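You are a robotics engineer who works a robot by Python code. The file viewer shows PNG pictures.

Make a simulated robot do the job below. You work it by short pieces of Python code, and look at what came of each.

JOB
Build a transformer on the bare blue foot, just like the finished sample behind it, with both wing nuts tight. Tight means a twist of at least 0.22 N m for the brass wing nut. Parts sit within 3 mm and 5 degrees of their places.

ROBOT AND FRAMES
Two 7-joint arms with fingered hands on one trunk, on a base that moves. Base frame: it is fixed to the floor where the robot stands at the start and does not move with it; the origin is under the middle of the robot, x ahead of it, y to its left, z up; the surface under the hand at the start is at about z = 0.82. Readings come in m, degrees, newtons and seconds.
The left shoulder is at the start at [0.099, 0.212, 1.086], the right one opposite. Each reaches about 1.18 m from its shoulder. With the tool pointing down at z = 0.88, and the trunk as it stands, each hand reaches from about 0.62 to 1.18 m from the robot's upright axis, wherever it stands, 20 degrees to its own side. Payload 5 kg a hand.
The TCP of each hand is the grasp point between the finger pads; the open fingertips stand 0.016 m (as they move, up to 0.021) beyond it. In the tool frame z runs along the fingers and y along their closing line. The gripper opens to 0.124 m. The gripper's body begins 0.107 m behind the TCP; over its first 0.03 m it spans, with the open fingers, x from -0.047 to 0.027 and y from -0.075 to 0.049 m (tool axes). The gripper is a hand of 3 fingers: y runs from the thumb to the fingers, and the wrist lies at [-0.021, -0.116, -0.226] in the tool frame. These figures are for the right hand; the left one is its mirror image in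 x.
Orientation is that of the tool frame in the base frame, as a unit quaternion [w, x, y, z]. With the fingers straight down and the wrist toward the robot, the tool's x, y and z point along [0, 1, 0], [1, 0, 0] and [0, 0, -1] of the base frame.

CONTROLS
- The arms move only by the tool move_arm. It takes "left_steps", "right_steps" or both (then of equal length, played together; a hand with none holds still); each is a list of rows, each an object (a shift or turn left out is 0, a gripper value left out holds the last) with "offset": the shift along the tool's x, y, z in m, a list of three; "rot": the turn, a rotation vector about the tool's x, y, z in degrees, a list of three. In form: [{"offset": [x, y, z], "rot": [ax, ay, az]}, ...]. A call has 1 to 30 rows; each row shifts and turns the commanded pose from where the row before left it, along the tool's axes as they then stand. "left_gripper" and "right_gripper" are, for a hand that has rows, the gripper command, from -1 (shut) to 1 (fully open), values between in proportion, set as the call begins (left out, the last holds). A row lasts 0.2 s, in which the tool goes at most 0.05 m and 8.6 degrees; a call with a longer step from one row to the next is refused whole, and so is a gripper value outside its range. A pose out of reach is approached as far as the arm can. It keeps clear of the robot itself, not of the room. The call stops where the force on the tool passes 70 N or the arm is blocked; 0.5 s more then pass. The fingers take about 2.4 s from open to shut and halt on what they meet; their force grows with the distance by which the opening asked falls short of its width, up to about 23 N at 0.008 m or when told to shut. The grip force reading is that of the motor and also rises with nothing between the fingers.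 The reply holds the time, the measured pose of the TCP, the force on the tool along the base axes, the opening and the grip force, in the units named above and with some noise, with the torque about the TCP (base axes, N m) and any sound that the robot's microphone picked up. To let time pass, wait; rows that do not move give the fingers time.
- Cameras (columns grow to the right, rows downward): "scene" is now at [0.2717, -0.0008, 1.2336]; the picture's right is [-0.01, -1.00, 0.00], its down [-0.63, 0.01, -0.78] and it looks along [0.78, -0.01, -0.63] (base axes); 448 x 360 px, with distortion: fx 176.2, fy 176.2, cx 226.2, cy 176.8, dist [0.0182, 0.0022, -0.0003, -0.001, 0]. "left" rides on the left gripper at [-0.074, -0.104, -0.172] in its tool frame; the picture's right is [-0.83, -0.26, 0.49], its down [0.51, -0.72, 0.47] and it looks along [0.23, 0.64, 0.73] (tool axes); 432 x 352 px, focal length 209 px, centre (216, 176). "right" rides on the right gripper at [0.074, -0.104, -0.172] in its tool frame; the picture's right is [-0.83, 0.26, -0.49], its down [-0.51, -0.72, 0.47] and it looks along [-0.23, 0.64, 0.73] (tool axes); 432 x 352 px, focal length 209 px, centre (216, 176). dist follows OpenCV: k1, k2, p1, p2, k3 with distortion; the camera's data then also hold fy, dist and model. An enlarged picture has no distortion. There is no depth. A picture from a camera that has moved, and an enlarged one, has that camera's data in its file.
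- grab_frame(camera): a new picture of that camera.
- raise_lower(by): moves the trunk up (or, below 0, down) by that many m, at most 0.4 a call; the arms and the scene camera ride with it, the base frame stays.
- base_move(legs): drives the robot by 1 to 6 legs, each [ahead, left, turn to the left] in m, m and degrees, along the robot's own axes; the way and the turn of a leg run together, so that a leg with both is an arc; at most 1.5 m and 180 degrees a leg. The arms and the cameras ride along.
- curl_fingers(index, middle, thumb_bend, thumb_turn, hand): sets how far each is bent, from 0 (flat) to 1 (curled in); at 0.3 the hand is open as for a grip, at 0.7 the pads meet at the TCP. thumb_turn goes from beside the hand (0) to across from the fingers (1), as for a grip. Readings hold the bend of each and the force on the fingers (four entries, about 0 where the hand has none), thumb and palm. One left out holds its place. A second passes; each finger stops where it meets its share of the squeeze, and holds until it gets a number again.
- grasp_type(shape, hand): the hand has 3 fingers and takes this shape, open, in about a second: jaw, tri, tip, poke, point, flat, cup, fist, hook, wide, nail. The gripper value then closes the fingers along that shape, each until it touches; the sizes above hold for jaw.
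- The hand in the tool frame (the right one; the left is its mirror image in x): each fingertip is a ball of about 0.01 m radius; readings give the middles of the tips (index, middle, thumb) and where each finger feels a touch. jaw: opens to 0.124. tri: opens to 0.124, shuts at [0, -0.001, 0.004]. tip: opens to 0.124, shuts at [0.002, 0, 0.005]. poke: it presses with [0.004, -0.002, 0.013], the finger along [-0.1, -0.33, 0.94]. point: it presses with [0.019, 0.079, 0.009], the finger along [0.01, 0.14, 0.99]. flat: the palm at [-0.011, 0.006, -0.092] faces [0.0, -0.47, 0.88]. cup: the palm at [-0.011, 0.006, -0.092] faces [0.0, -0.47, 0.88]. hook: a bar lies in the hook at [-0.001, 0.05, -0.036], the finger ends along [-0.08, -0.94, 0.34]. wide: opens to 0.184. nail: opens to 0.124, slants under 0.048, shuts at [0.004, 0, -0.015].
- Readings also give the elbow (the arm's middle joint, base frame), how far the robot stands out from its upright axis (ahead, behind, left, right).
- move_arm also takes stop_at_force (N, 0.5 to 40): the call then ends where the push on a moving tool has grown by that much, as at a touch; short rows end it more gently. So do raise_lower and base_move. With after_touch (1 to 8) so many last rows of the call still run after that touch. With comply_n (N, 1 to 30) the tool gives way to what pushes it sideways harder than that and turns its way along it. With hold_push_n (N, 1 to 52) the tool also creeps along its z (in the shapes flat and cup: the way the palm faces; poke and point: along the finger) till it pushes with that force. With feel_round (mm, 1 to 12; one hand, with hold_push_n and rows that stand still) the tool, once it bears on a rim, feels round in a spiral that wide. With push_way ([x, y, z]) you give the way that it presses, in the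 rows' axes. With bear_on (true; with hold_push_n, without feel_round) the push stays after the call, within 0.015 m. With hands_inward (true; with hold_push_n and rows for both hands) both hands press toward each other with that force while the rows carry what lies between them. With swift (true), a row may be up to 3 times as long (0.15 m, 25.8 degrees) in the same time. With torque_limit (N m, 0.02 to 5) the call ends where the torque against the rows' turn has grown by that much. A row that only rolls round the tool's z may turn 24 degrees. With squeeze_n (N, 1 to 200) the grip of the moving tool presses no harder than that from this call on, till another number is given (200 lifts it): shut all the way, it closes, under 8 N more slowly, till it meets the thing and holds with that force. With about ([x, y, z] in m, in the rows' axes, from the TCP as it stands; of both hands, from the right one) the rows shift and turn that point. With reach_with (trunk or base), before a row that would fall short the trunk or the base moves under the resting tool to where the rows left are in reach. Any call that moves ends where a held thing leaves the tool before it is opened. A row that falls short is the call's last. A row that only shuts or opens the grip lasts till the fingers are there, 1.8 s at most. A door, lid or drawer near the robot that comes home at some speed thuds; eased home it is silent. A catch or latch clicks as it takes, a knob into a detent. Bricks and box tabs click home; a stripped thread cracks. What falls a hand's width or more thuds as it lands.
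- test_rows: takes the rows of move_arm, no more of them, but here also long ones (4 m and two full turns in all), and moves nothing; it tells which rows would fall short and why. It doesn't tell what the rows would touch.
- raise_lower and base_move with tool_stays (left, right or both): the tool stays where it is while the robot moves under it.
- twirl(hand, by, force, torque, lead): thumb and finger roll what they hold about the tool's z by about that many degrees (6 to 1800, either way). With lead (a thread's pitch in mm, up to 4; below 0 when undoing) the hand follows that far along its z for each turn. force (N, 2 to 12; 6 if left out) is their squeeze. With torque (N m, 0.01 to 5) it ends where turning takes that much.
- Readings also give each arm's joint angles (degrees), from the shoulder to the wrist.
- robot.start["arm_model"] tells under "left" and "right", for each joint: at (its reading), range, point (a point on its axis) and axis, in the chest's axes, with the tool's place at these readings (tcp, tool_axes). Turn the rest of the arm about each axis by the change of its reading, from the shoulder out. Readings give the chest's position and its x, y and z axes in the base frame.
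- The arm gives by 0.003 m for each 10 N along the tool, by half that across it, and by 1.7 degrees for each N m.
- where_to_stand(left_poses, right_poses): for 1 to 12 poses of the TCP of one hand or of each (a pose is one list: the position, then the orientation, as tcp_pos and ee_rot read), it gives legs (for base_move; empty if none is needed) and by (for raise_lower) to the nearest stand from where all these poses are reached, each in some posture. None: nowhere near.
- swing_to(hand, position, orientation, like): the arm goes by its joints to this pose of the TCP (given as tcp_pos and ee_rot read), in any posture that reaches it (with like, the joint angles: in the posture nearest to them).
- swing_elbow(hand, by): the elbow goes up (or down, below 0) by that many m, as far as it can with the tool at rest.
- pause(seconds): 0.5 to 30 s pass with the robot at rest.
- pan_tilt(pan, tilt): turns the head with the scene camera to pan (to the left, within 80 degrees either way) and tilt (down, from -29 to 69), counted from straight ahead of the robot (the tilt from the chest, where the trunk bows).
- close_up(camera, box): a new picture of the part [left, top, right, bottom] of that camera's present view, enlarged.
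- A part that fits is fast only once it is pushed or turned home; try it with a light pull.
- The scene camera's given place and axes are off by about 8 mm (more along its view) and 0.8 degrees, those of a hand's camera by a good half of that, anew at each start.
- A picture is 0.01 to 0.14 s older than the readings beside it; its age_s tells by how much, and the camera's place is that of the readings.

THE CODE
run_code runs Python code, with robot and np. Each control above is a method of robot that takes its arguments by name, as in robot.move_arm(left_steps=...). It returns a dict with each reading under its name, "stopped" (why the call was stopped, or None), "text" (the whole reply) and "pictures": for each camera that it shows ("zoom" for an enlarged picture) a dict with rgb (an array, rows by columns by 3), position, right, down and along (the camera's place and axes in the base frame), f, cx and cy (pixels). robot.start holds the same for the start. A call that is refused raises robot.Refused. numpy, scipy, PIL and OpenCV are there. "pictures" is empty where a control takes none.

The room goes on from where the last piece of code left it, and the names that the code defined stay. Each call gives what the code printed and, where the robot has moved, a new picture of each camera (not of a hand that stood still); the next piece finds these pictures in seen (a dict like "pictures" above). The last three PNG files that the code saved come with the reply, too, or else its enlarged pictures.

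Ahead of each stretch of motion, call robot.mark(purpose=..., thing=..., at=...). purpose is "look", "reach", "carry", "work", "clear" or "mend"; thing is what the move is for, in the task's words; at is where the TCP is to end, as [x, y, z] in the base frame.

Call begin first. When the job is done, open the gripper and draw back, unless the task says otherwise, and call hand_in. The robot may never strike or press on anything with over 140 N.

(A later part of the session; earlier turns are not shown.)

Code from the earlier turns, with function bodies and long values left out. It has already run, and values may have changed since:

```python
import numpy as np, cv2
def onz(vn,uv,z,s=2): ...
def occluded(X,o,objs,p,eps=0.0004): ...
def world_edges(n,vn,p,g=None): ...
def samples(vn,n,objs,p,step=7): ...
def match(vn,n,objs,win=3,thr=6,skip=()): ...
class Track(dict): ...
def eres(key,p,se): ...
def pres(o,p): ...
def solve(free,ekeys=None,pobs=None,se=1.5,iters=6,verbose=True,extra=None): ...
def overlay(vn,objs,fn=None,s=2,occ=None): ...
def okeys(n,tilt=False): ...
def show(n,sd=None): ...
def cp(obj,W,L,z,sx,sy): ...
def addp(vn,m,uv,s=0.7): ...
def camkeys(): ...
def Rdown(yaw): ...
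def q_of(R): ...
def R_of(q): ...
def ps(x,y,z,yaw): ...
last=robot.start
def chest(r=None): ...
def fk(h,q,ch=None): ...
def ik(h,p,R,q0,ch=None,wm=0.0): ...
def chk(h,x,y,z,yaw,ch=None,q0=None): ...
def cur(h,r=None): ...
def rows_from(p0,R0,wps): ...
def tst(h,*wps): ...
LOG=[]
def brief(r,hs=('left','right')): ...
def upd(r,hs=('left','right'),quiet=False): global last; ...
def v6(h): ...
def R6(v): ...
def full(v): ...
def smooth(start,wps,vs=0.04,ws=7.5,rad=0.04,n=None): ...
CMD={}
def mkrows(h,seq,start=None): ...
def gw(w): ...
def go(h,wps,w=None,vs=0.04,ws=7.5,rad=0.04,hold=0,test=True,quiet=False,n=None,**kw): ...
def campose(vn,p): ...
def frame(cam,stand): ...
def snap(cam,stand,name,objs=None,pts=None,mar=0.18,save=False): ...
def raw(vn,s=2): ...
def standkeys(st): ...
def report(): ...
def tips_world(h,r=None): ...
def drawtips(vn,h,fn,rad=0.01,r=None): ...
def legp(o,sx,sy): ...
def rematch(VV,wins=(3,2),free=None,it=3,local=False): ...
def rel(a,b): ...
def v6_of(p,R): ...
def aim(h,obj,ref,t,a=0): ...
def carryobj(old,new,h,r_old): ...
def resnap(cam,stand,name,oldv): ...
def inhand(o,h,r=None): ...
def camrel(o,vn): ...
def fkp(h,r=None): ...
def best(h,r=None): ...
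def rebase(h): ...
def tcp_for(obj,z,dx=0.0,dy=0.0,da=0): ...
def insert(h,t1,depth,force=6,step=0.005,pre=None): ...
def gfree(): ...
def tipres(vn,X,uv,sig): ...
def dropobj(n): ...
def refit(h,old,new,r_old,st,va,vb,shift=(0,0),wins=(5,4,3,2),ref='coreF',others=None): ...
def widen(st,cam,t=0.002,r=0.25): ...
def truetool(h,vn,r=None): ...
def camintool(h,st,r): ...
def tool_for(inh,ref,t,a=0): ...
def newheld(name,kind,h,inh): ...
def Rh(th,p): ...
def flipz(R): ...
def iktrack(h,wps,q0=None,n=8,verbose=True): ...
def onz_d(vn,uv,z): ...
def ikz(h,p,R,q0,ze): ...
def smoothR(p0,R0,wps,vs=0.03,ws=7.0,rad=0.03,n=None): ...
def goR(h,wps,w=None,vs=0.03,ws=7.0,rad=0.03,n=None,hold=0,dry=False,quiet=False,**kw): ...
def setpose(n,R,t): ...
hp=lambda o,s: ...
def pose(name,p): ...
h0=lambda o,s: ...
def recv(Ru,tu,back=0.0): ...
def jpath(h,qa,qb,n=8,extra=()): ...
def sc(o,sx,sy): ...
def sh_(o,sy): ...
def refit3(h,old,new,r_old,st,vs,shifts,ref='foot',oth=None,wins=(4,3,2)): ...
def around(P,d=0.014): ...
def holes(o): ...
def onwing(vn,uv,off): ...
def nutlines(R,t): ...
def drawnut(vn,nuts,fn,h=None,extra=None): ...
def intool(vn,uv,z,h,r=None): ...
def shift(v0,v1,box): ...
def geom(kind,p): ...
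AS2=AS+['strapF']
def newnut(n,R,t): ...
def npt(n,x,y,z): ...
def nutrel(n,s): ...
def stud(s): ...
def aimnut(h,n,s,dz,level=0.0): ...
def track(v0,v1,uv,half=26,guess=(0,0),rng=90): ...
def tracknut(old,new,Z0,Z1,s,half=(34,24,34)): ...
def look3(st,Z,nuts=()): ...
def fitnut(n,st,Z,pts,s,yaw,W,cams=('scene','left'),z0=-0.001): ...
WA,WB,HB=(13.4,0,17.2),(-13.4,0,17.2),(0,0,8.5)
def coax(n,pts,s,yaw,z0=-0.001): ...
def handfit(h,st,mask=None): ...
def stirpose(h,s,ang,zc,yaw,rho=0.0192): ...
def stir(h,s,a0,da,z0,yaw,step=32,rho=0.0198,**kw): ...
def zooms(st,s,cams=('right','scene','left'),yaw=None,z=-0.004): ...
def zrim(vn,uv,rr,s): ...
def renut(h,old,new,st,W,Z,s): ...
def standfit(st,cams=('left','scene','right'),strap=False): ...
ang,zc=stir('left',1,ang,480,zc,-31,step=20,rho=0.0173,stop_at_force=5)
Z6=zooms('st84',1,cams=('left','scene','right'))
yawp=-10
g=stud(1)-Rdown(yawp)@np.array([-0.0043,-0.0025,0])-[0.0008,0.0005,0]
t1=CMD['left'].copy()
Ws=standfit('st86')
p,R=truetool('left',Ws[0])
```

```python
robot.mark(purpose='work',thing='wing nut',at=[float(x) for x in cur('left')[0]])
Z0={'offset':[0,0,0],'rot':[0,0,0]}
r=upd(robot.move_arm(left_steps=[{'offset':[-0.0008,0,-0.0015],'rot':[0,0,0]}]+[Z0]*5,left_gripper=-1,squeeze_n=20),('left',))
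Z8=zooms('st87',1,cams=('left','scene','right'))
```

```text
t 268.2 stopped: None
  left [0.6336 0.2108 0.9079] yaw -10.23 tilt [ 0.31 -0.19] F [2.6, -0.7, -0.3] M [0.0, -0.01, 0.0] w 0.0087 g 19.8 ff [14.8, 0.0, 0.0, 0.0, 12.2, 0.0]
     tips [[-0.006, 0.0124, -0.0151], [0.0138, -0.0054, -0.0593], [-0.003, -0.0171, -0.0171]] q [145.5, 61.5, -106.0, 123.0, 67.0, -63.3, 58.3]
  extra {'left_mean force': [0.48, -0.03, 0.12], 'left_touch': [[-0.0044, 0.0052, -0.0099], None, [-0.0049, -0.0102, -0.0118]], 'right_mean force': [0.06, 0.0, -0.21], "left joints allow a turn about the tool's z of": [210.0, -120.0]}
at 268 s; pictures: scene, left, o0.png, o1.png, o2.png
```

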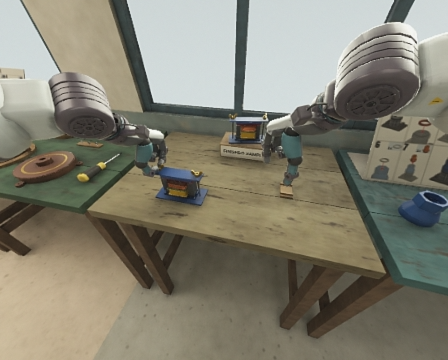

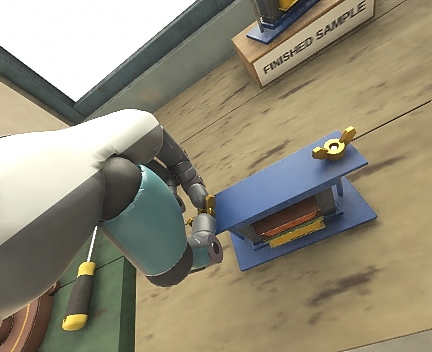

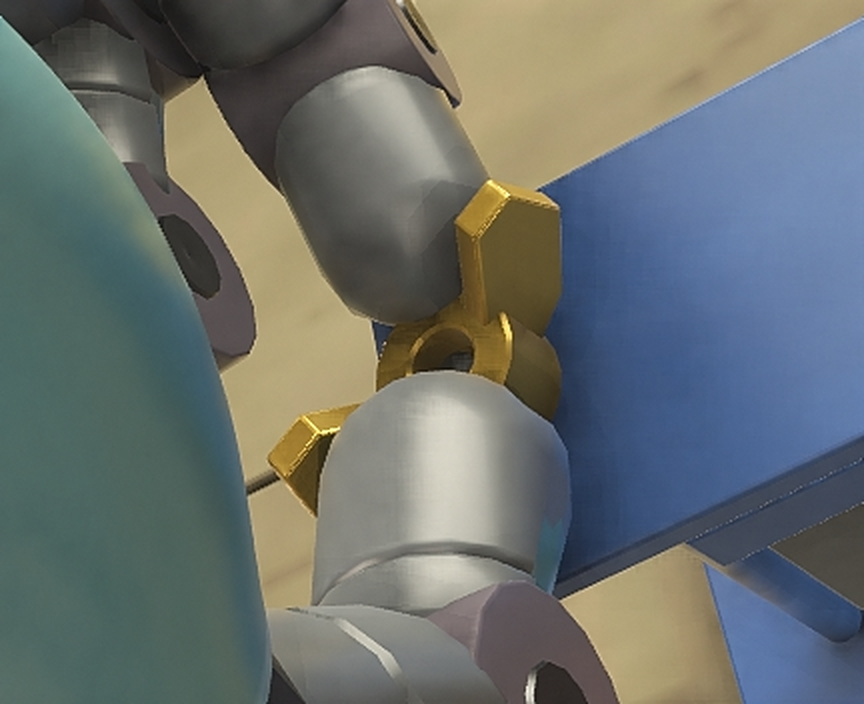

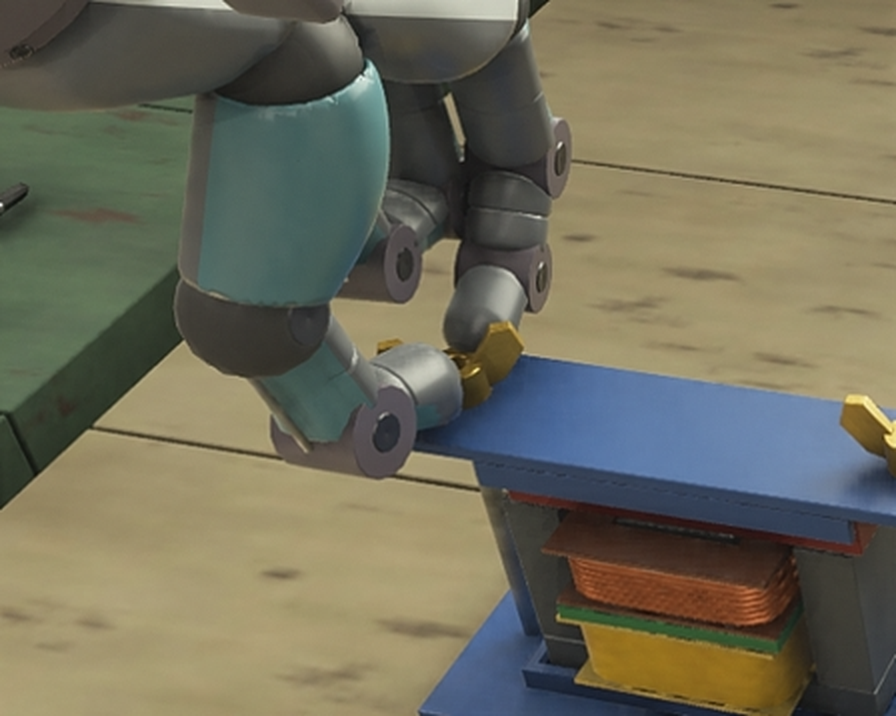

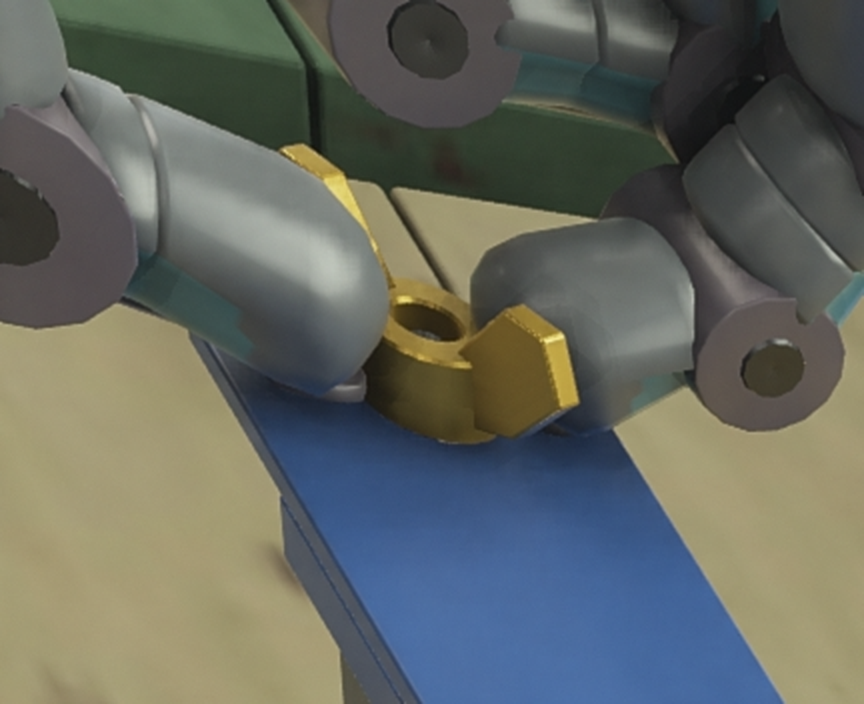

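```python
def twist(h,n,step,lim,ab,**kw):
    rows=[{'offset':[0,0,step/360*0.001],'rot':[0,0,step]}]*n
    r=upd(robot.move_arm(**{h+'_steps':rows},about=ab,torque_limit=lim,**kw),(h,))
    print([l for l in r['text'].split('\n') if 'sound' in l or 'heard' in l or 'torque' in l])
    return r
ABL=[-0.0045,-0.0023,-0.012]
r=twist('left',28,3.5,0.2,ABL)
Z9=zooms('st88',1,cams=('left','scene','right'));Ws=standfit('st88',cams=('scene','right'),strap=True)
```

```text
t 276.5 stopped: stopped in row 28 (left hand): the torque grew by the amount asked; the commanded pose is now the measured one
  left [0.634  0.2041 0.9093] yaw -105.52 tilt [ 0.08 -0.24] F [-0.8, 0.5, 1.1] M [0.01, -0.01, 0.13] w 0.0059 g 19.5 ff [18.5, 0.0, 0.0, 0.1, 18.3, 0.0]
     tips [[-0.0055, 0.0115, -0.0141], [0.0127, -0.0031, -0.0707], [-0.0032, -0.0172, -0.0165]] q [134.9, 53.7, -95.0, 95.7, 129.0, -75.5, -67.9]
  extra {'left_touch': [[-0.005, 0.0057, -0.0073], None, [-0.001, -0.0091, -0.0079]], "left joints allow a turn about the tool's z of": [120.0, -220.0], 'stopped in row 28 (left hand)': 'the torque grew by the amount asked; the commanded pose is now the measured one'}
['stopped in row 28 (left hand): the torque grew by the amount asked; the commanded pose is now the measured one']
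edge med px 0.3115041966631358 n 948
strapF in foot [-0.75 -1.25 78.15] rot [-0.17  0.47 -0.02]
hole 1 [ -0.67  -1.22 -10.72]
hole -1 [ -0.7   -1.22 -10.36]
at 276 s; pictures: scene, left, o0.png, o1.png, o2.png
```

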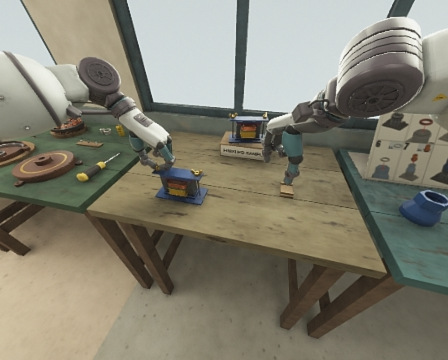

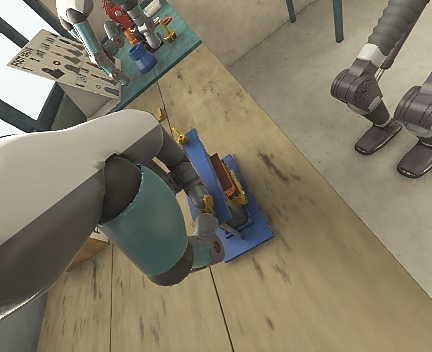

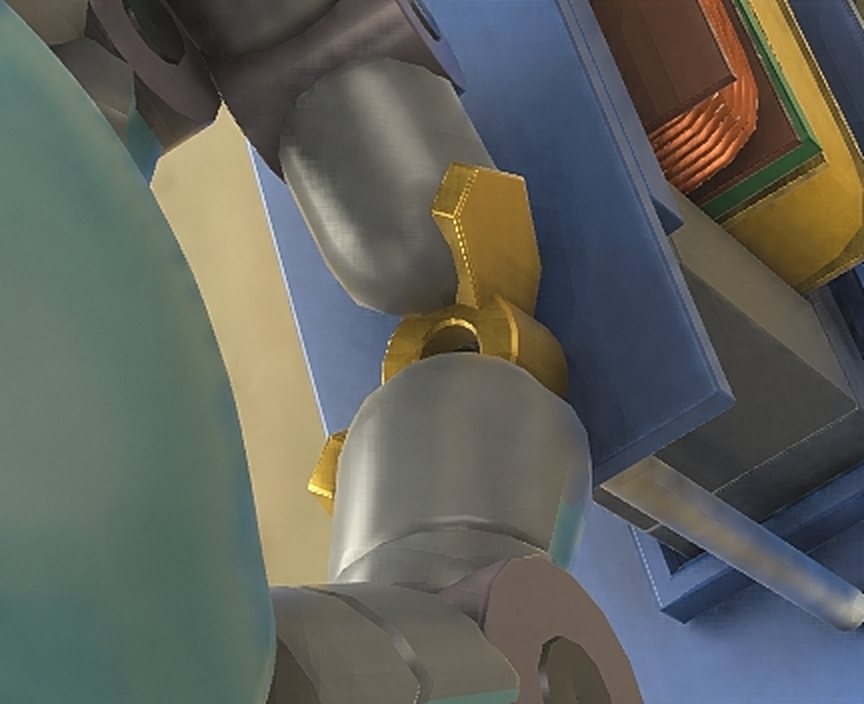

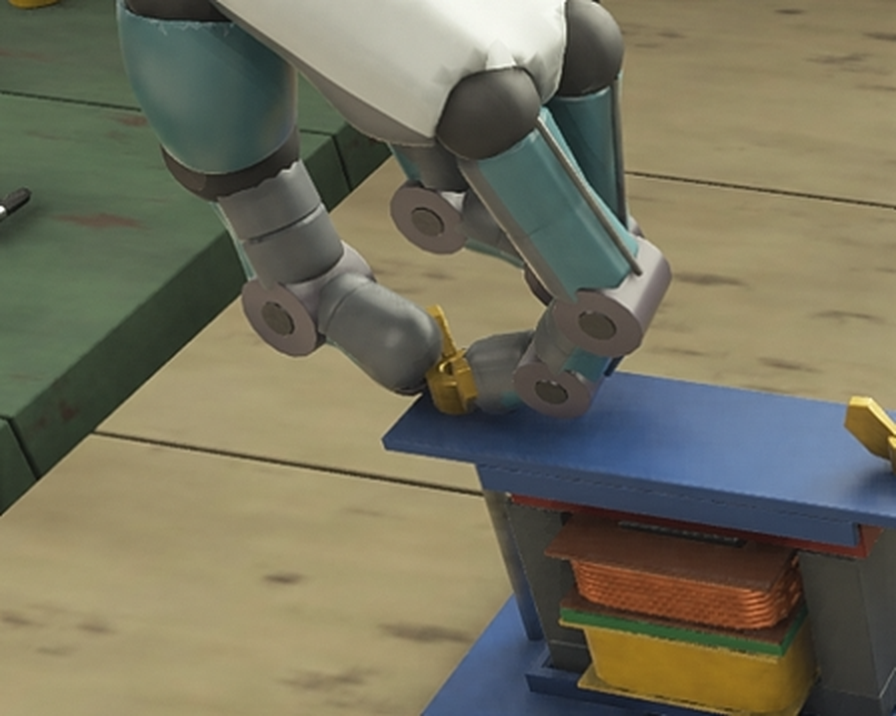

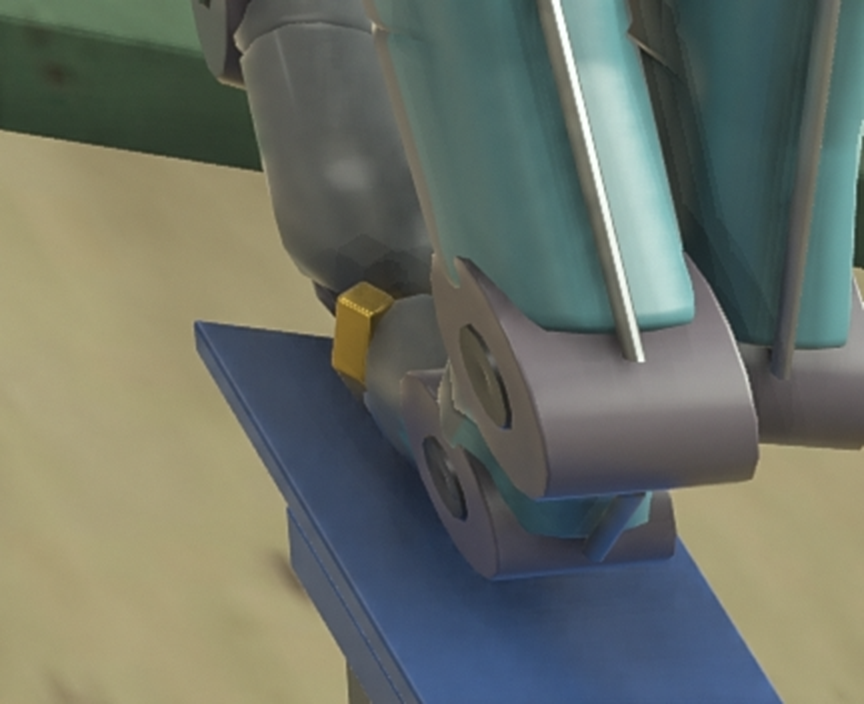

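```python
g_=robot.grab_frame(camera='left');print([k for k in g_.keys()],g_['text'][:300])
t_=robot.test_rows(left_steps=[Z0]);print([k for k in t_.keys()])
```

```text
['stopped', 'text', 'taken', 'pictures'] taken
['stopped', 'text', 'every row is in reach', 'left fingertips at the last pose, as now bent (base frame)', 'pictures']
at 276 s; pictures: scene
```

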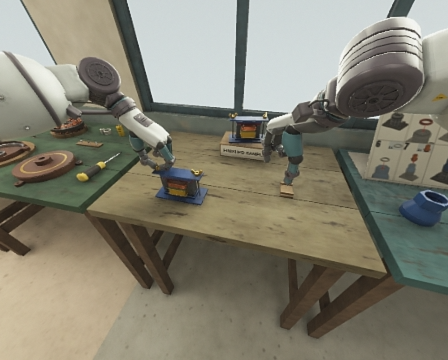

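```python
r=twist('left',12,2.5,0.2,ABL)
Z9=zooms('st89',1,cams=('left','scene'))
```

```text
t 279.4 stopped: None
  left [0.6314 0.2016 0.9097] yaw -135.28 tilt [ 0.38 -0.28] F [-0.1, -0.4, -2.0] M [0.0, -0.02, 0.2] w 0.0049 g 19.8 ff [20.2, 0.1, 0.0, 0.0, 17.6, 0.0]
     tips [[-0.009, 0.0123, -0.0129], [0.0127, -0.0031, -0.0707], [-0.0032, -0.0172, -0.0165]] q [134.0, 46.7, -94.0, 88.6, 131.9, -92.9, -92.2]
  extra {'left_touch': [[-0.0101, 0.0055, -0.0072], None, [-0.0009, -0.0089, -0.0077]], "left joints allow a turn about the tool's z of": [90.0, -260.0]}
[]
at 279 s; pictures: scene, left, o0.png, o1.png
```

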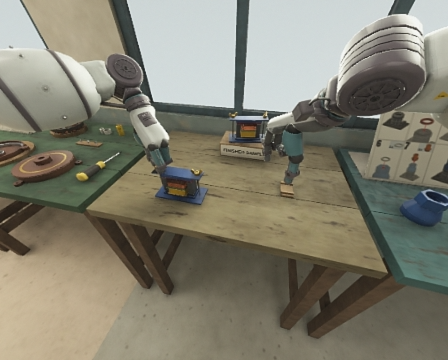

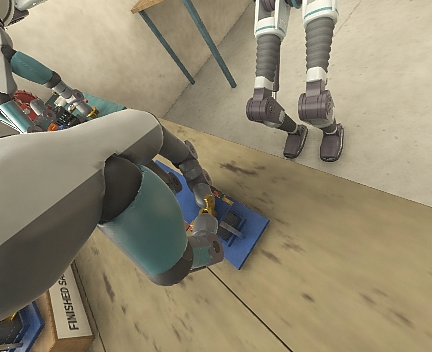

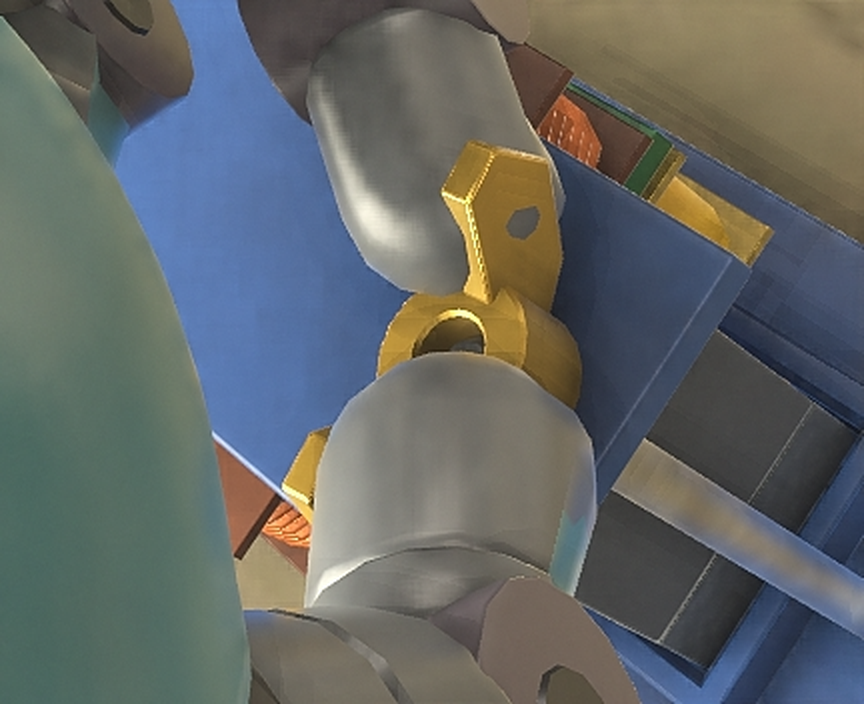

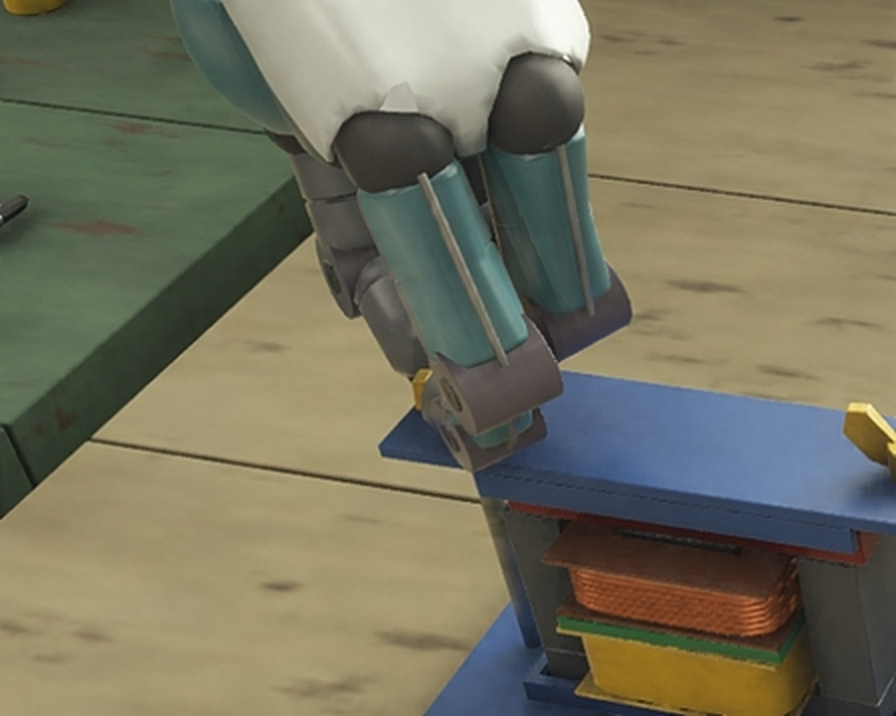

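```python
def wingang(vn,uvw,uvh,zb=-0.0056):
    z=stud(1)[2]+zb;A=onz(vn,uvw,z+0.0172);B=onz(vn,uvh,z+0.0085);d=A-B;return round(float(np.degrees(np.arctan2(d[1],d[0]))),1),round(float(np.hypot(*d[:2])*1000),1)
print(wingang('st86_l_n',(484,213),(443,364)),wingang('st88_l_n',(455,190),(449,355)),wingang('st89_l_n',(468,172),(449,347)))
for L in LOG[-3:]: print(L['t'],L['left_moment'],L['left_contact_force'])
r=upd(robot.pause(seconds=0.5),('left',))
```

```text
(-73.3, 13.3) (-149.3, 13.1) (173.9, 12.9)
268.2 [0.0, -0.01, 0.0] [2.6, -0.7, -0.3]
276.5 [0.01, -0.01, 0.13] [-0.8, 0.5, 1.1]
279.4 [0.0, -0.02, 0.2] [-0.1, -0.4, -2.0]
t 279.9 stopped: None
  left [0.6315 0.2015 0.9097] yaw -135.28 tilt [ 0.38 -0.28] F [0.2, -1.0, -3.7] M [-0.02, -0.05, 0.23] w 0.0049 g 19.3 ff [20.2, 0.0, 0.0, 0.0, 17.0, 0.1]
     tips [[-0.009, 0.0123, -0.0129], [0.0127, -0.0031, -0.0707], [-0.0032, -0.0172, -0.0165]] q [134.0, 46.7, -94.0, 88.6, 131.9, -93.0, -92.2]
  extra {'left_mean force': [-0.49, -0.6, -1.84], 'left_touch': [[-0.01, 0.0055, -0.0073], None, [-0.0009, -0.0094, -0.0084]], 'right_mean force': [0.03, -0.29, 0.03]}
at 280 s; pictures: scene
```

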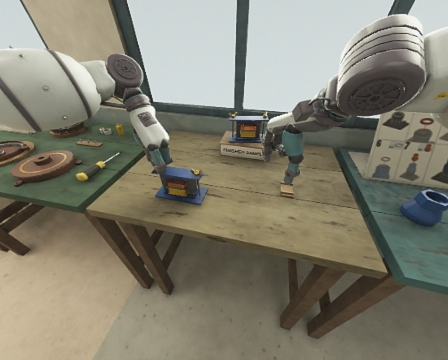

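```python
r=twist('left',13,2.5,0.14,ABL)
Z9=zooms('st90',1,cams=('left','scene'))
```

```text
t 281.8 stopped: stopped in row 6 (left hand): the torque grew by the amount asked; the commanded pose is now the measured one
  left [0.6325 0.2006 0.909 ] yaw -147.89 tilt [ 0.76 -0.29] F [0.6, -2.3, -0.6] M [0.01, -0.13, 0.2] w 0.0053 g 20.0 ff [22.6, 0.0, 0.0, 0.0, 18.5, 0.0]
     tips [[-0.0154, 0.0092, -0.0143], [0.0127, -0.0031, -0.0707], [-0.0037, -0.0175, -0.017]] q [133.2, 43.8, -93.5, 86.8, 130.6, -99.6, -101.7]
  extra {'left_touch': [[-0.0173, 0.0035, -0.0102], None, [-0.0064, -0.0099, -0.0103]], "left joints allow a turn about the tool's z of": [80.0, -260.0], 'stopped in row 6 (left hand)': 'the torque grew by the amount asked; the commanded pose is now the measured one'}
['stopped in row 6 (left hand): the torque grew by the amount asked; the commanded pose is now the measured one']
at 282 s; pictures: scene, left, o0.png, o1.png
```

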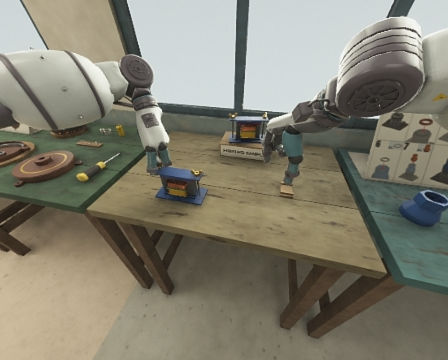

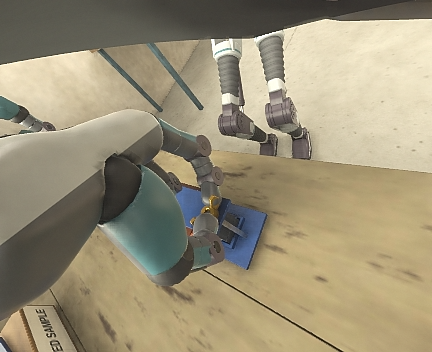

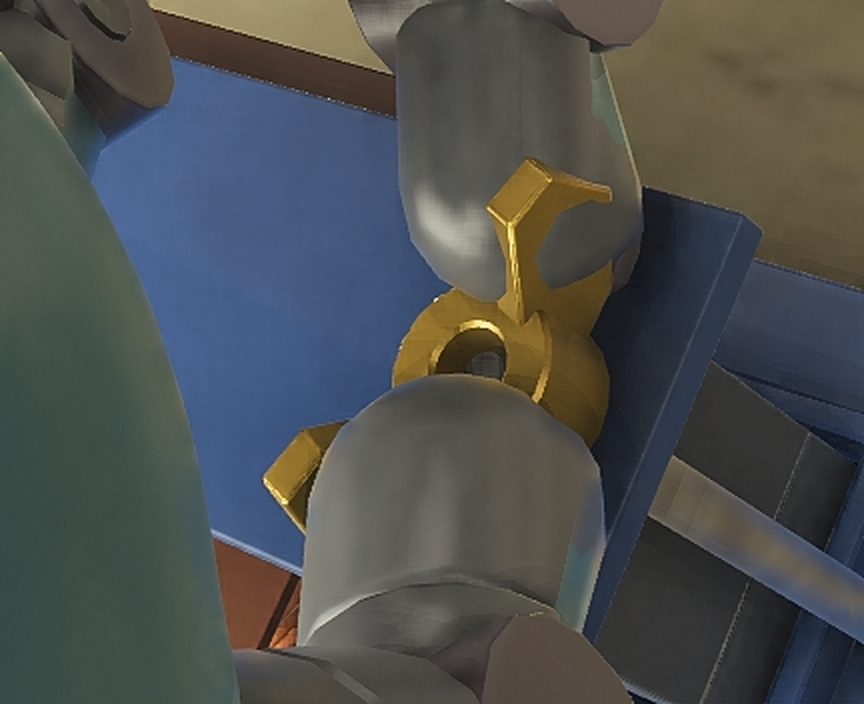

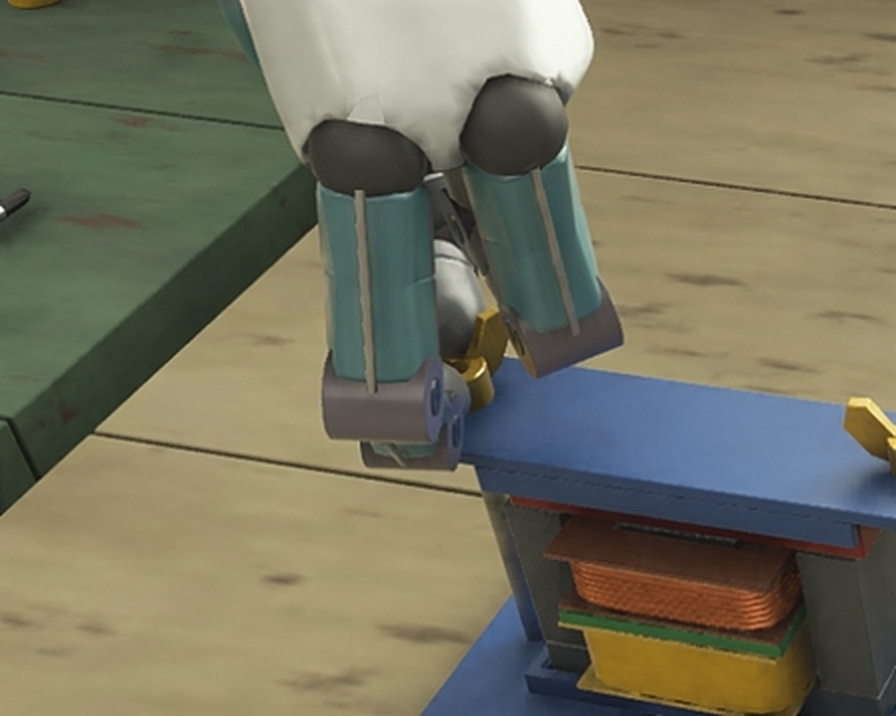

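```python
print(wingang('st90_l_n',(517,190),(470,357)))
Ws=standfit('st90',cams=('scene','right'),strap=True)
z=snap('right','st90','n',pts=around(stud(1)+[0,0,0.004],0.018),mar=0);drawnut(z,[],'o2')
overlay(Ws[0],AS2,'o1');drawnut('st90_l_n',[],'o0','left')
print(last['text'])
```

```text
(146.3, 12.8)
edge med px 0.2998640375641811 n 962
strapF in foot [-1.02 -0.99 78.29] rot [0.19 0.65 0.34]
hole 1 [ -1.3   -1.02 -10.19]
hole -1 [ -0.56  -1.02 -10.61]
t: 281.8
left_tcp_pos: [0.6325, 0.2006, 0.909]
left_ee_rot: [-0.001, 0.875, -0.484, 0.007]
left_contact_force: [0.6, -2.3, -0.6]
left_moment: [0.01, -0.13, 0.2]
left_width: 0.0053
left_gripper_force: 20.0
left_shape: nail
left_bend: [0.75, 1.0, 0.5, 1.0]
left_finger forces: [22.6, 0.0, 0.0, 0.0, 18.5, 0.0]
left_fingertips: [[-0.0154, 0.0092, -0.0143], [0.0127, -0.0031, -0.0707], [-0.0037, -0.0175, -0.017]]
left_touch: [[-0.0173, 0.0035, -0.0102], -, [-0.0064, -0.0099, -0.0103]]
left_joint angles: [133.2, 43.8, -93.5, 86.8, 130.6, -99.6, -101.7]
left_elbow: [0.3866, 0.5193, 1.1224]
right_tcp_pos: [0.5629, -0.13, 0.9679]
right_ee_rot: [0.001, 0.574, 0.819, 0.002]
right_contact_force: [0.2, 0.4, 0.0]
right_moment: [0.0, -0.01, -0.03]
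right_width: 0.075
right_gripper_force: 0.0
right_shape: nail
right_bend: [0.45, 0.93, 0.46, 1.0]
right_finger forces: [0.1, 0.0, 0.0, 0.0, 0.0, 0.0]
right_fingertips: [[-0.0004, 0.0468, 0.0053], [-0.0126, -0.0049, -0.0572], [-0.0004, -0.048, 0.0043]]
right_joint angles: [150.4, 57.8, -100.8, 130.6, -105.1, 67.1, -121.9]
right_elbow: [0.2868, -0.5945, 1.1884]
left joints allow a turn about the tool's z of: [80.0, -260.0]
trunk travel left (down, up): [-0.269, 0.295]
robot x, y, heading: [-0.0741, 0.0002, 0.1]
stands out: [0.883, 0.298, 0.6, 0.679]
chest position: [0.0078, -0.0007, 1.0913]
chest axes: [[0.8041, 0.0017, -0.5944], [-0.0019, 1.0, 0.0004], [0.5944, 0.0008, 0.8041]]
head pan, tilt: [-0.5, 38.9]
stopped in row 6 (left hand): the torque grew by the amount asked; the commanded pose is now the measured one
at 282 s; pictures: o2.png, o1.png, o0.png
```

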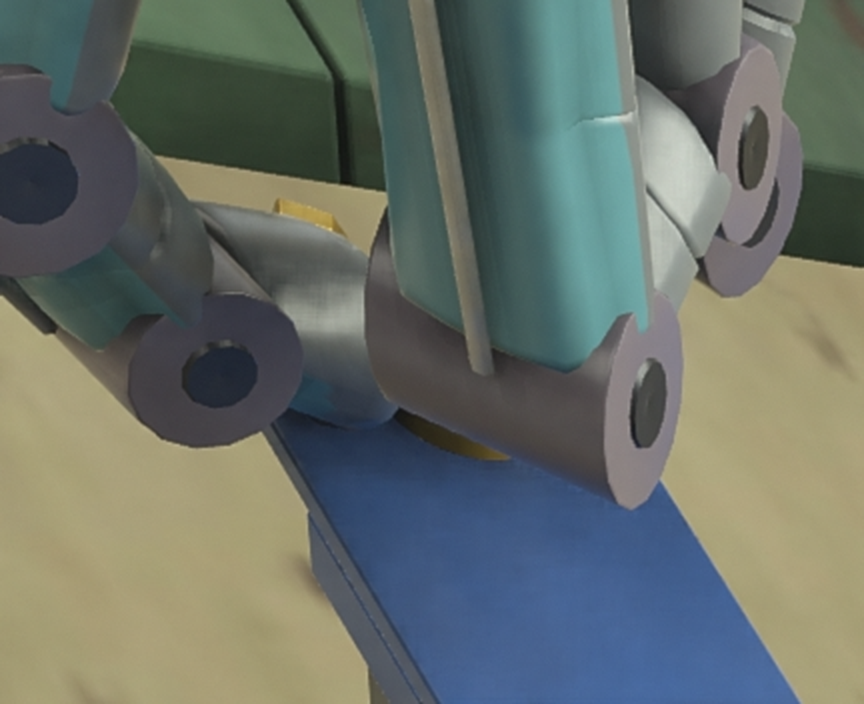

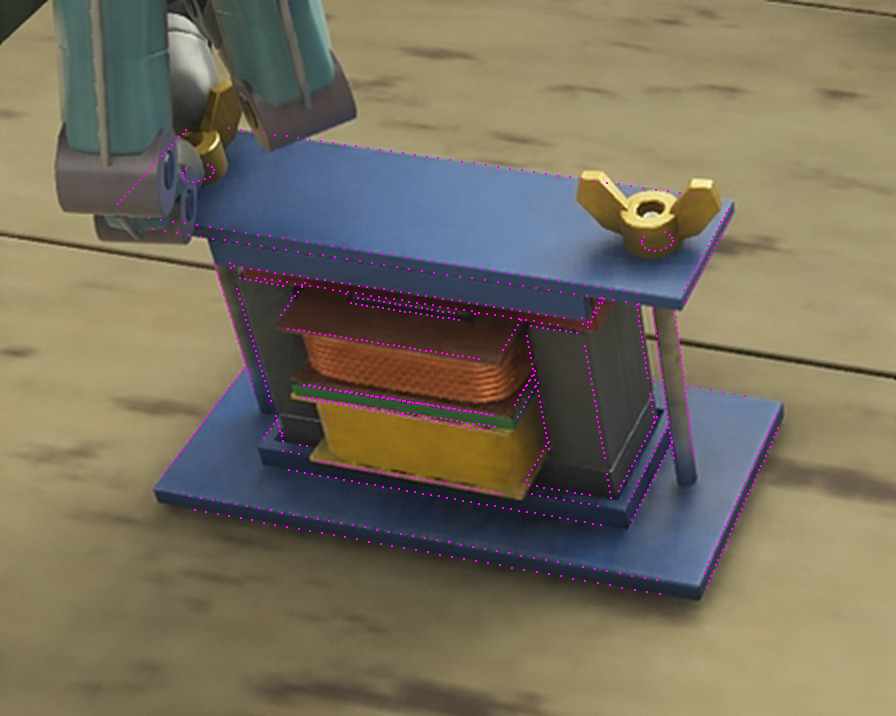

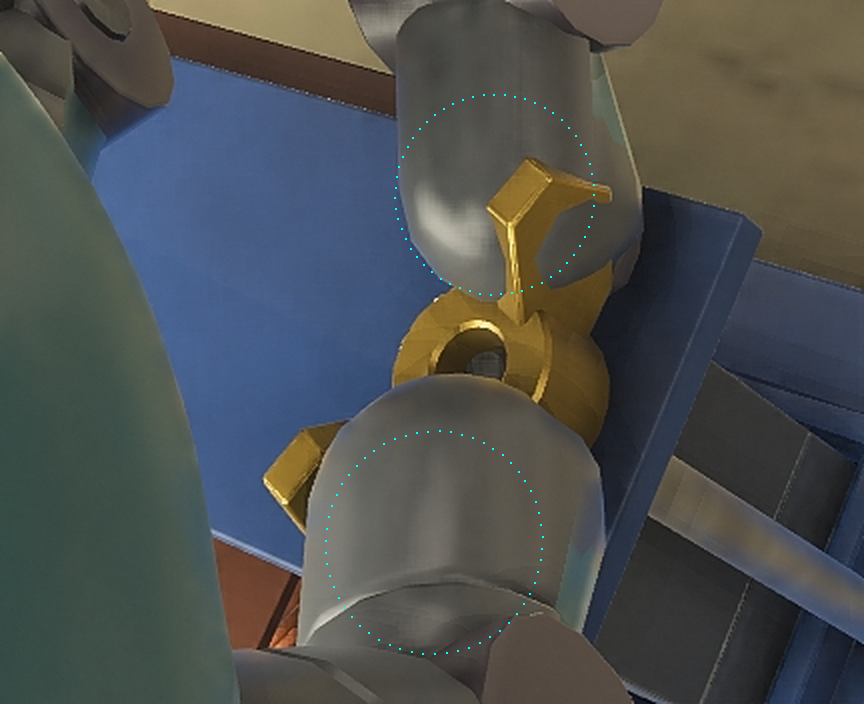

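```python
r=twist('left',12,2.5,0.15,[-0.005,-0.003,-0.011],squeeze_n=13)
Z9=zooms('st91',1,cams=('left','scene'))
```

```text
t 284.7 stopped: None
  left [0.6283 0.2012 0.9109] yaw -177.89 tilt [ 0.58 -0.56] F [-0.2, -6.0, 2.1] M [0.06, 0.06, 0.27] w 0.0065 g 13.0 ff [18.8, 0.0, 0.0, 0.0, 14.1, 0.1]
     tips [[-0.0065, 0.0125, -0.0142], [0.0127, -0.0031, -0.0707], [-0.0082, -0.0171, -0.0155]] q [138.3, 38.2, -101.6, 85.9, 128.3, -109.9, -127.4]
  extra {'left_touch': [[-0.0105, 0.0055, -0.0048], None, [-0.0047, -0.0092, -0.007]], "left joints allow a turn about the tool's z of": [50.0, -300.0]}
[]
at 285 s; pictures: scene, left, o0.png, o1.png
```

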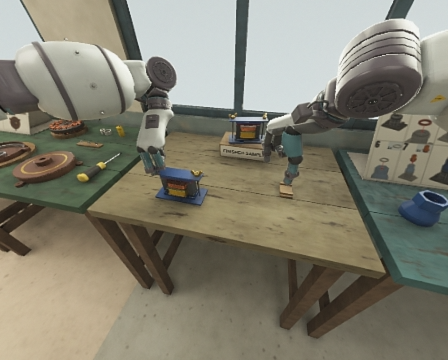

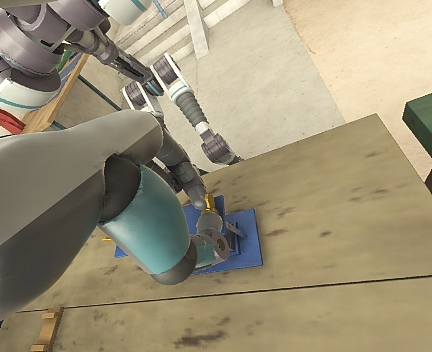

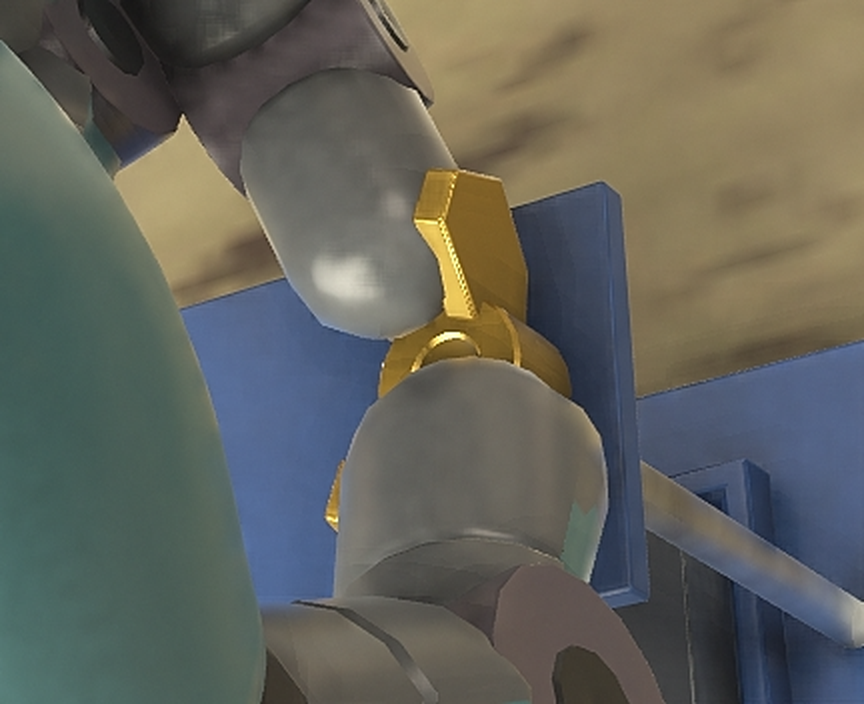

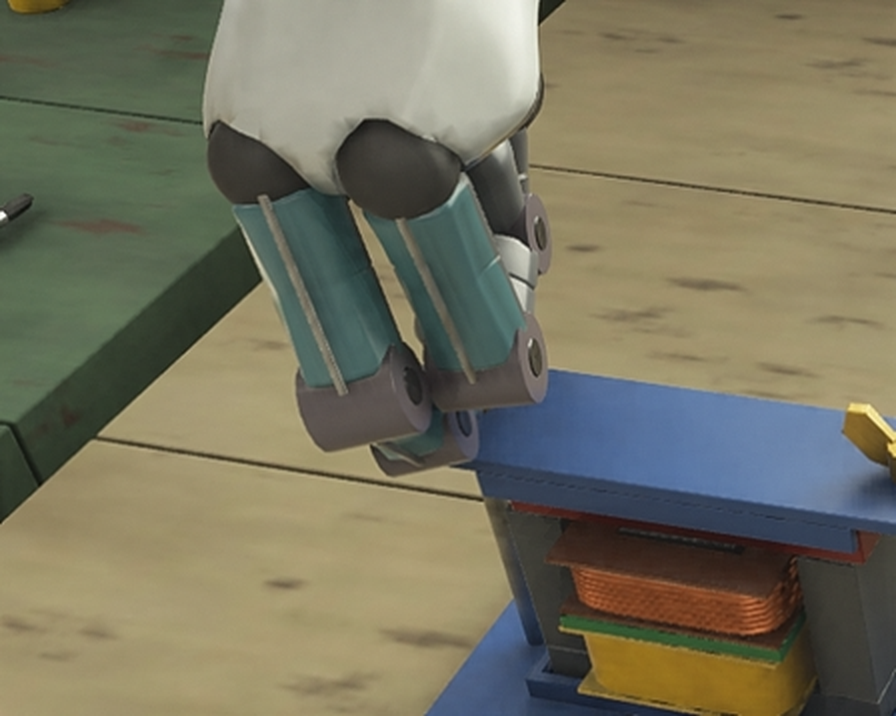

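```python
print(wingang('st91_l_n',(437,197),(446,367)))
r=upd(robot.pause(seconds=0.5),('left',))
def mstud(h,s,r=None):
    r=r or last;return round(float((np.array(r[h+'_moment'])+np.cross(np.array(r[h+'_tcp_pos'])-stud(s),r[h+'_contact_force']))[2]),3)
print([mstud('left',1,L) for L in LOG[-6:]])
```

```text
(145.0, 12.8)
t 285.2 stopped: None
  left [0.6284 0.2012 0.9109] yaw -177.89 tilt [ 0.57 -0.39] F [0.0, -7.2, 2.5] M [0.05, 0.02, 0.28] w 0.0064 g 12.6 ff [19.9, 0.0, 0.0, 0.0, 15.0, 0.0]
     tips [[-0.0065, 0.0125, -0.0142], [0.0127, -0.0031, -0.0707], [-0.0082, -0.0171, -0.0155]] q [138.4, 38.2, -101.7, 85.9, 128.3, -109.9, -127.4]
  extra {'left_mean force': [-1.2, -6.86, 2.66], 'left_touch': [[-0.0096, 0.0056, -0.0048], None, [-0.0035, -0.0103, -0.0076]], 'right_mean force': [-0.17, 0.1, -0.36]}
[0.129, 0.199, 0.23, 0.198, 0.278, 0.29]
at 285 s; pictures: scene
```

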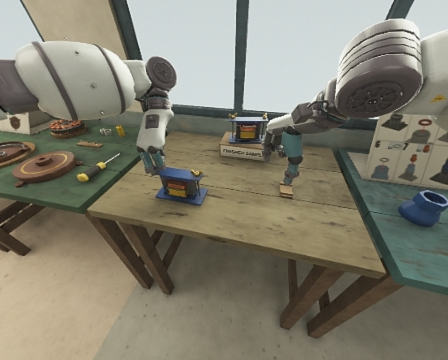

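```python
c=v6('left');c[:3]=best('left');c[3]-=360 if c[3]>90 else 0;CMD['left']=c.copy();print(c)
robot.mark(purpose='clear',thing='wing nut',at=[0.76,0.33,1.0])
seq=[c,c,c]+[c+np.r_[0,0,dz,0,0,0] for dz in (0.006,0.02,0.036)]
for s_ in seq[3:]: s_[4:]=0
r=upd(robot.move_arm(left_steps=mkrows('left',seq),left_gripper=gw(0.036),squeeze_n=200),('left',));CMD['left']=seq[-1].copy()
yawp=-15
g=stud(-1)-Rdown(yawp)@np.array([0.0045,-0.0015,0])-[0.0007,0,0]
robot.mark(purpose='reach',thing='wing nut',at=[float(g[0]),float(g[1]),0.908])
sl=smooth(CMD['left'],[(0.70,0.29,0.99,-130),(0.775,0.33,1.0,-65)],0.04,8.0,0.04,18)
sr=smooth(CMD['right'],[(0.585,0.0,0.968,0),(g[0],g[1],0.96,yawp),(g[0],g[1],0.934,yawp)],0.04,7.5,0.025,14);sr=[CMD['right']]*4+sr
print(len(sl),len(sr))
rl,rr=mkrows('left',sl),mkrows('right',sr)
print(max(np.linalg.norm(x['rot']) for x in rl),max(np.linalg.norm(x['offset']) for x in rr))
print(robot.test_rows(left_steps=rl,right_steps=rr)['text'][:300])
for a_,b_ in zip(sl,sr): print(np.round(a_[:4],3),np.round(b_[:4],3))
```

```text
[   0.6284    0.2005    0.9114 -177.8911   -0.3946   -0.5745]
t 288.8 stopped: None
  left [0.6271 0.2028 0.9461] yaw -177.89 tilt [-0.    0.16] F [0.7, 1.3, -0.6] M [0.0, 0.02, -0.01] w 0.0367 g 0.1 ff [0.1, 0.1, 0.1, 0.1, 0.0, 0.1]
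     tips [[-0.0032, 0.0282, -0.0156], [0.0129, -0.0047, -0.0576], [-0.0033, -0.0287, -0.0177]] q [143.1, 37.3, -105.0, 85.0, 131.9, -111.1, -127.9]
  extra {"left joints allow a turn about the tool's z of": [50.0, -300.0]}
18 18
7.055696864225758 0.019738062869069914
every row is in reach
left fingertips at the last pose, as now bent (base frame): [[0.784, 0.303, 1.014], [0.786, 0.339, 1.056], [0.761, 0.355, 1.016]]
right fingertips at the last pose, as now bent (base frame): [[0.649, 0.071, 0.929], [0.596, 0.072, 0.991], [0.557, 0.096, 0.93]]
[   0.632    0.205    0.95  -175.539] [ 0.56  -0.13   0.968 20.   ]
[   0.639    0.214    0.954 -170.835] [ 0.56  -0.13   0.968 20.   ]
[   0.649    0.227    0.96  -163.78 ] [ 0.56  -0.13   0.968 20.   ]
[   0.66     0.24     0.966 -156.724] [ 0.56  -0.13   0.968 20.   ]
[   0.671    0.253    0.973 -149.668] [ 0.561 -0.124  0.968 19.006]
[   0.681    0.266    0.979 -142.613] [ 0.564 -0.111  0.968 17.018]
[   0.692    0.279    0.985 -135.557] [ 0.567 -0.091  0.968 14.036]
[   0.701    0.289    0.989 -128.501] [ 0.571 -0.072  0.968 11.054]
[   0.71     0.295    0.991 -121.446] [ 0.575 -0.052  0.968  8.072]
[   0.718    0.3      0.992 -114.39 ] [ 0.579 -0.033  0.968  5.09 ]
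[   0.726    0.304    0.993 -107.334] [ 0.582 -0.014  0.968  2.073]
[   0.734    0.308    0.995 -100.278] [ 0.586  0.006  0.967 -1.132]
[  0.742   0.313   0.996 -93.223] [ 0.59   0.025  0.966 -4.544]
[  0.751   0.317   0.997 -86.167] [ 0.594  0.044  0.964 -8.052]
[  0.759   0.321   0.998 -79.111] [  0.597   0.064   0.962 -11.556]
[  0.767   0.326   0.999 -72.056] [  0.601   0.081   0.953 -14.66 ]
[  0.772   0.329   1.    -67.352] [  0.601   0.082   0.941 -15.   ]
[  0.775   0.33    1.    -65.   ] [  0.601   0.082   0.934 -15.   ]
at 289 s; pictures: scene, left
```

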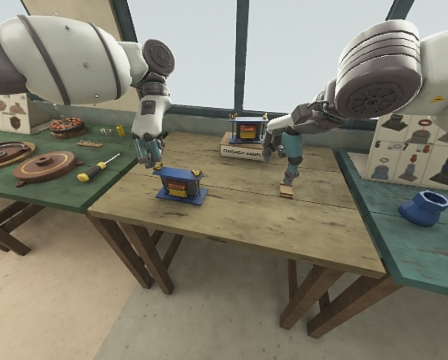

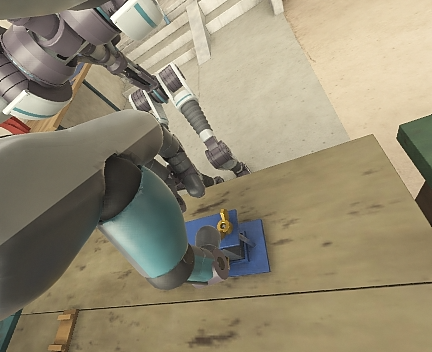

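```python
r=upd(robot.move_arm(left_steps=rl,right_steps=rr,right_gripper=gw(0.032)));CMD['left']=sl[-1].copy();CMD['right']=sr[-1].copy()
Z7=zooms('st92',-1,cams=('right','scene','left'));Ws=standfit('st92',strap=True);p,R=truetool('right',Ws[2]);print('true-cmd',np.round((p-CMD['right'][:3])*1000,1),'stud in tool',np.round(R.T@(stud(-1)-p)*1000,1))
```

```text
t 292.9 stopped: None
  left [0.776  0.3297 0.9968] yaw -65.29 tilt [-0.02  0.11] F [-0.3, -0.2, 0.7] M [-0.01, 0.02, 0.0] w 0.0367 g 0.0 ff [0.0, 0.0, 0.0, 0.0, 0.0, 0.1]
     tips [[-0.0032, 0.0282, -0.0156], [0.0129, -0.0047, -0.0576], [-0.0033, -0.0287, -0.0177]] q [149.6, 51.9, -110.0, 75.2, 131.1, -66.5, -49.6]
  right [0.6039 0.0824 0.9358] yaw -14.79 tilt [0.27 0.21] F [0.4, -0.6, 0.1] M [-0.02, 0.01, 0.01] w 0.0325 g 0.1 ff [0.0, 0.0, 0.0, 0.0, 0.0, 0.1]
     tips [[0.0043, 0.0259, -0.0153], [-0.0126, -0.0049, -0.0572], [0.0033, -0.0267, -0.0176]] q [147.3, 20.3, -101.8, 114.8, -109.3, 89.7, -70.4]
  extra {"left joints allow a turn about the tool's z of": [90.0, -220.0], "right joints allow a turn about the tool's z of": [270.0, -80.0]}
edge med px 0.31786420571435464 n 1426
strapF in foot [-0.57 -0.76 77.68] rot [-0.04  0.6   0.11]
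hole 1 [ -0.61  -0.75 -11.05]
hole -1 [ -0.37  -0.75 -10.96]
true-cmd [4.2 0.5 0.9] stud in tool [ 3.1 -4.9 16.6]
at 293 s; pictures: scene, right, left, o0.png, o1.png, o2.png
```

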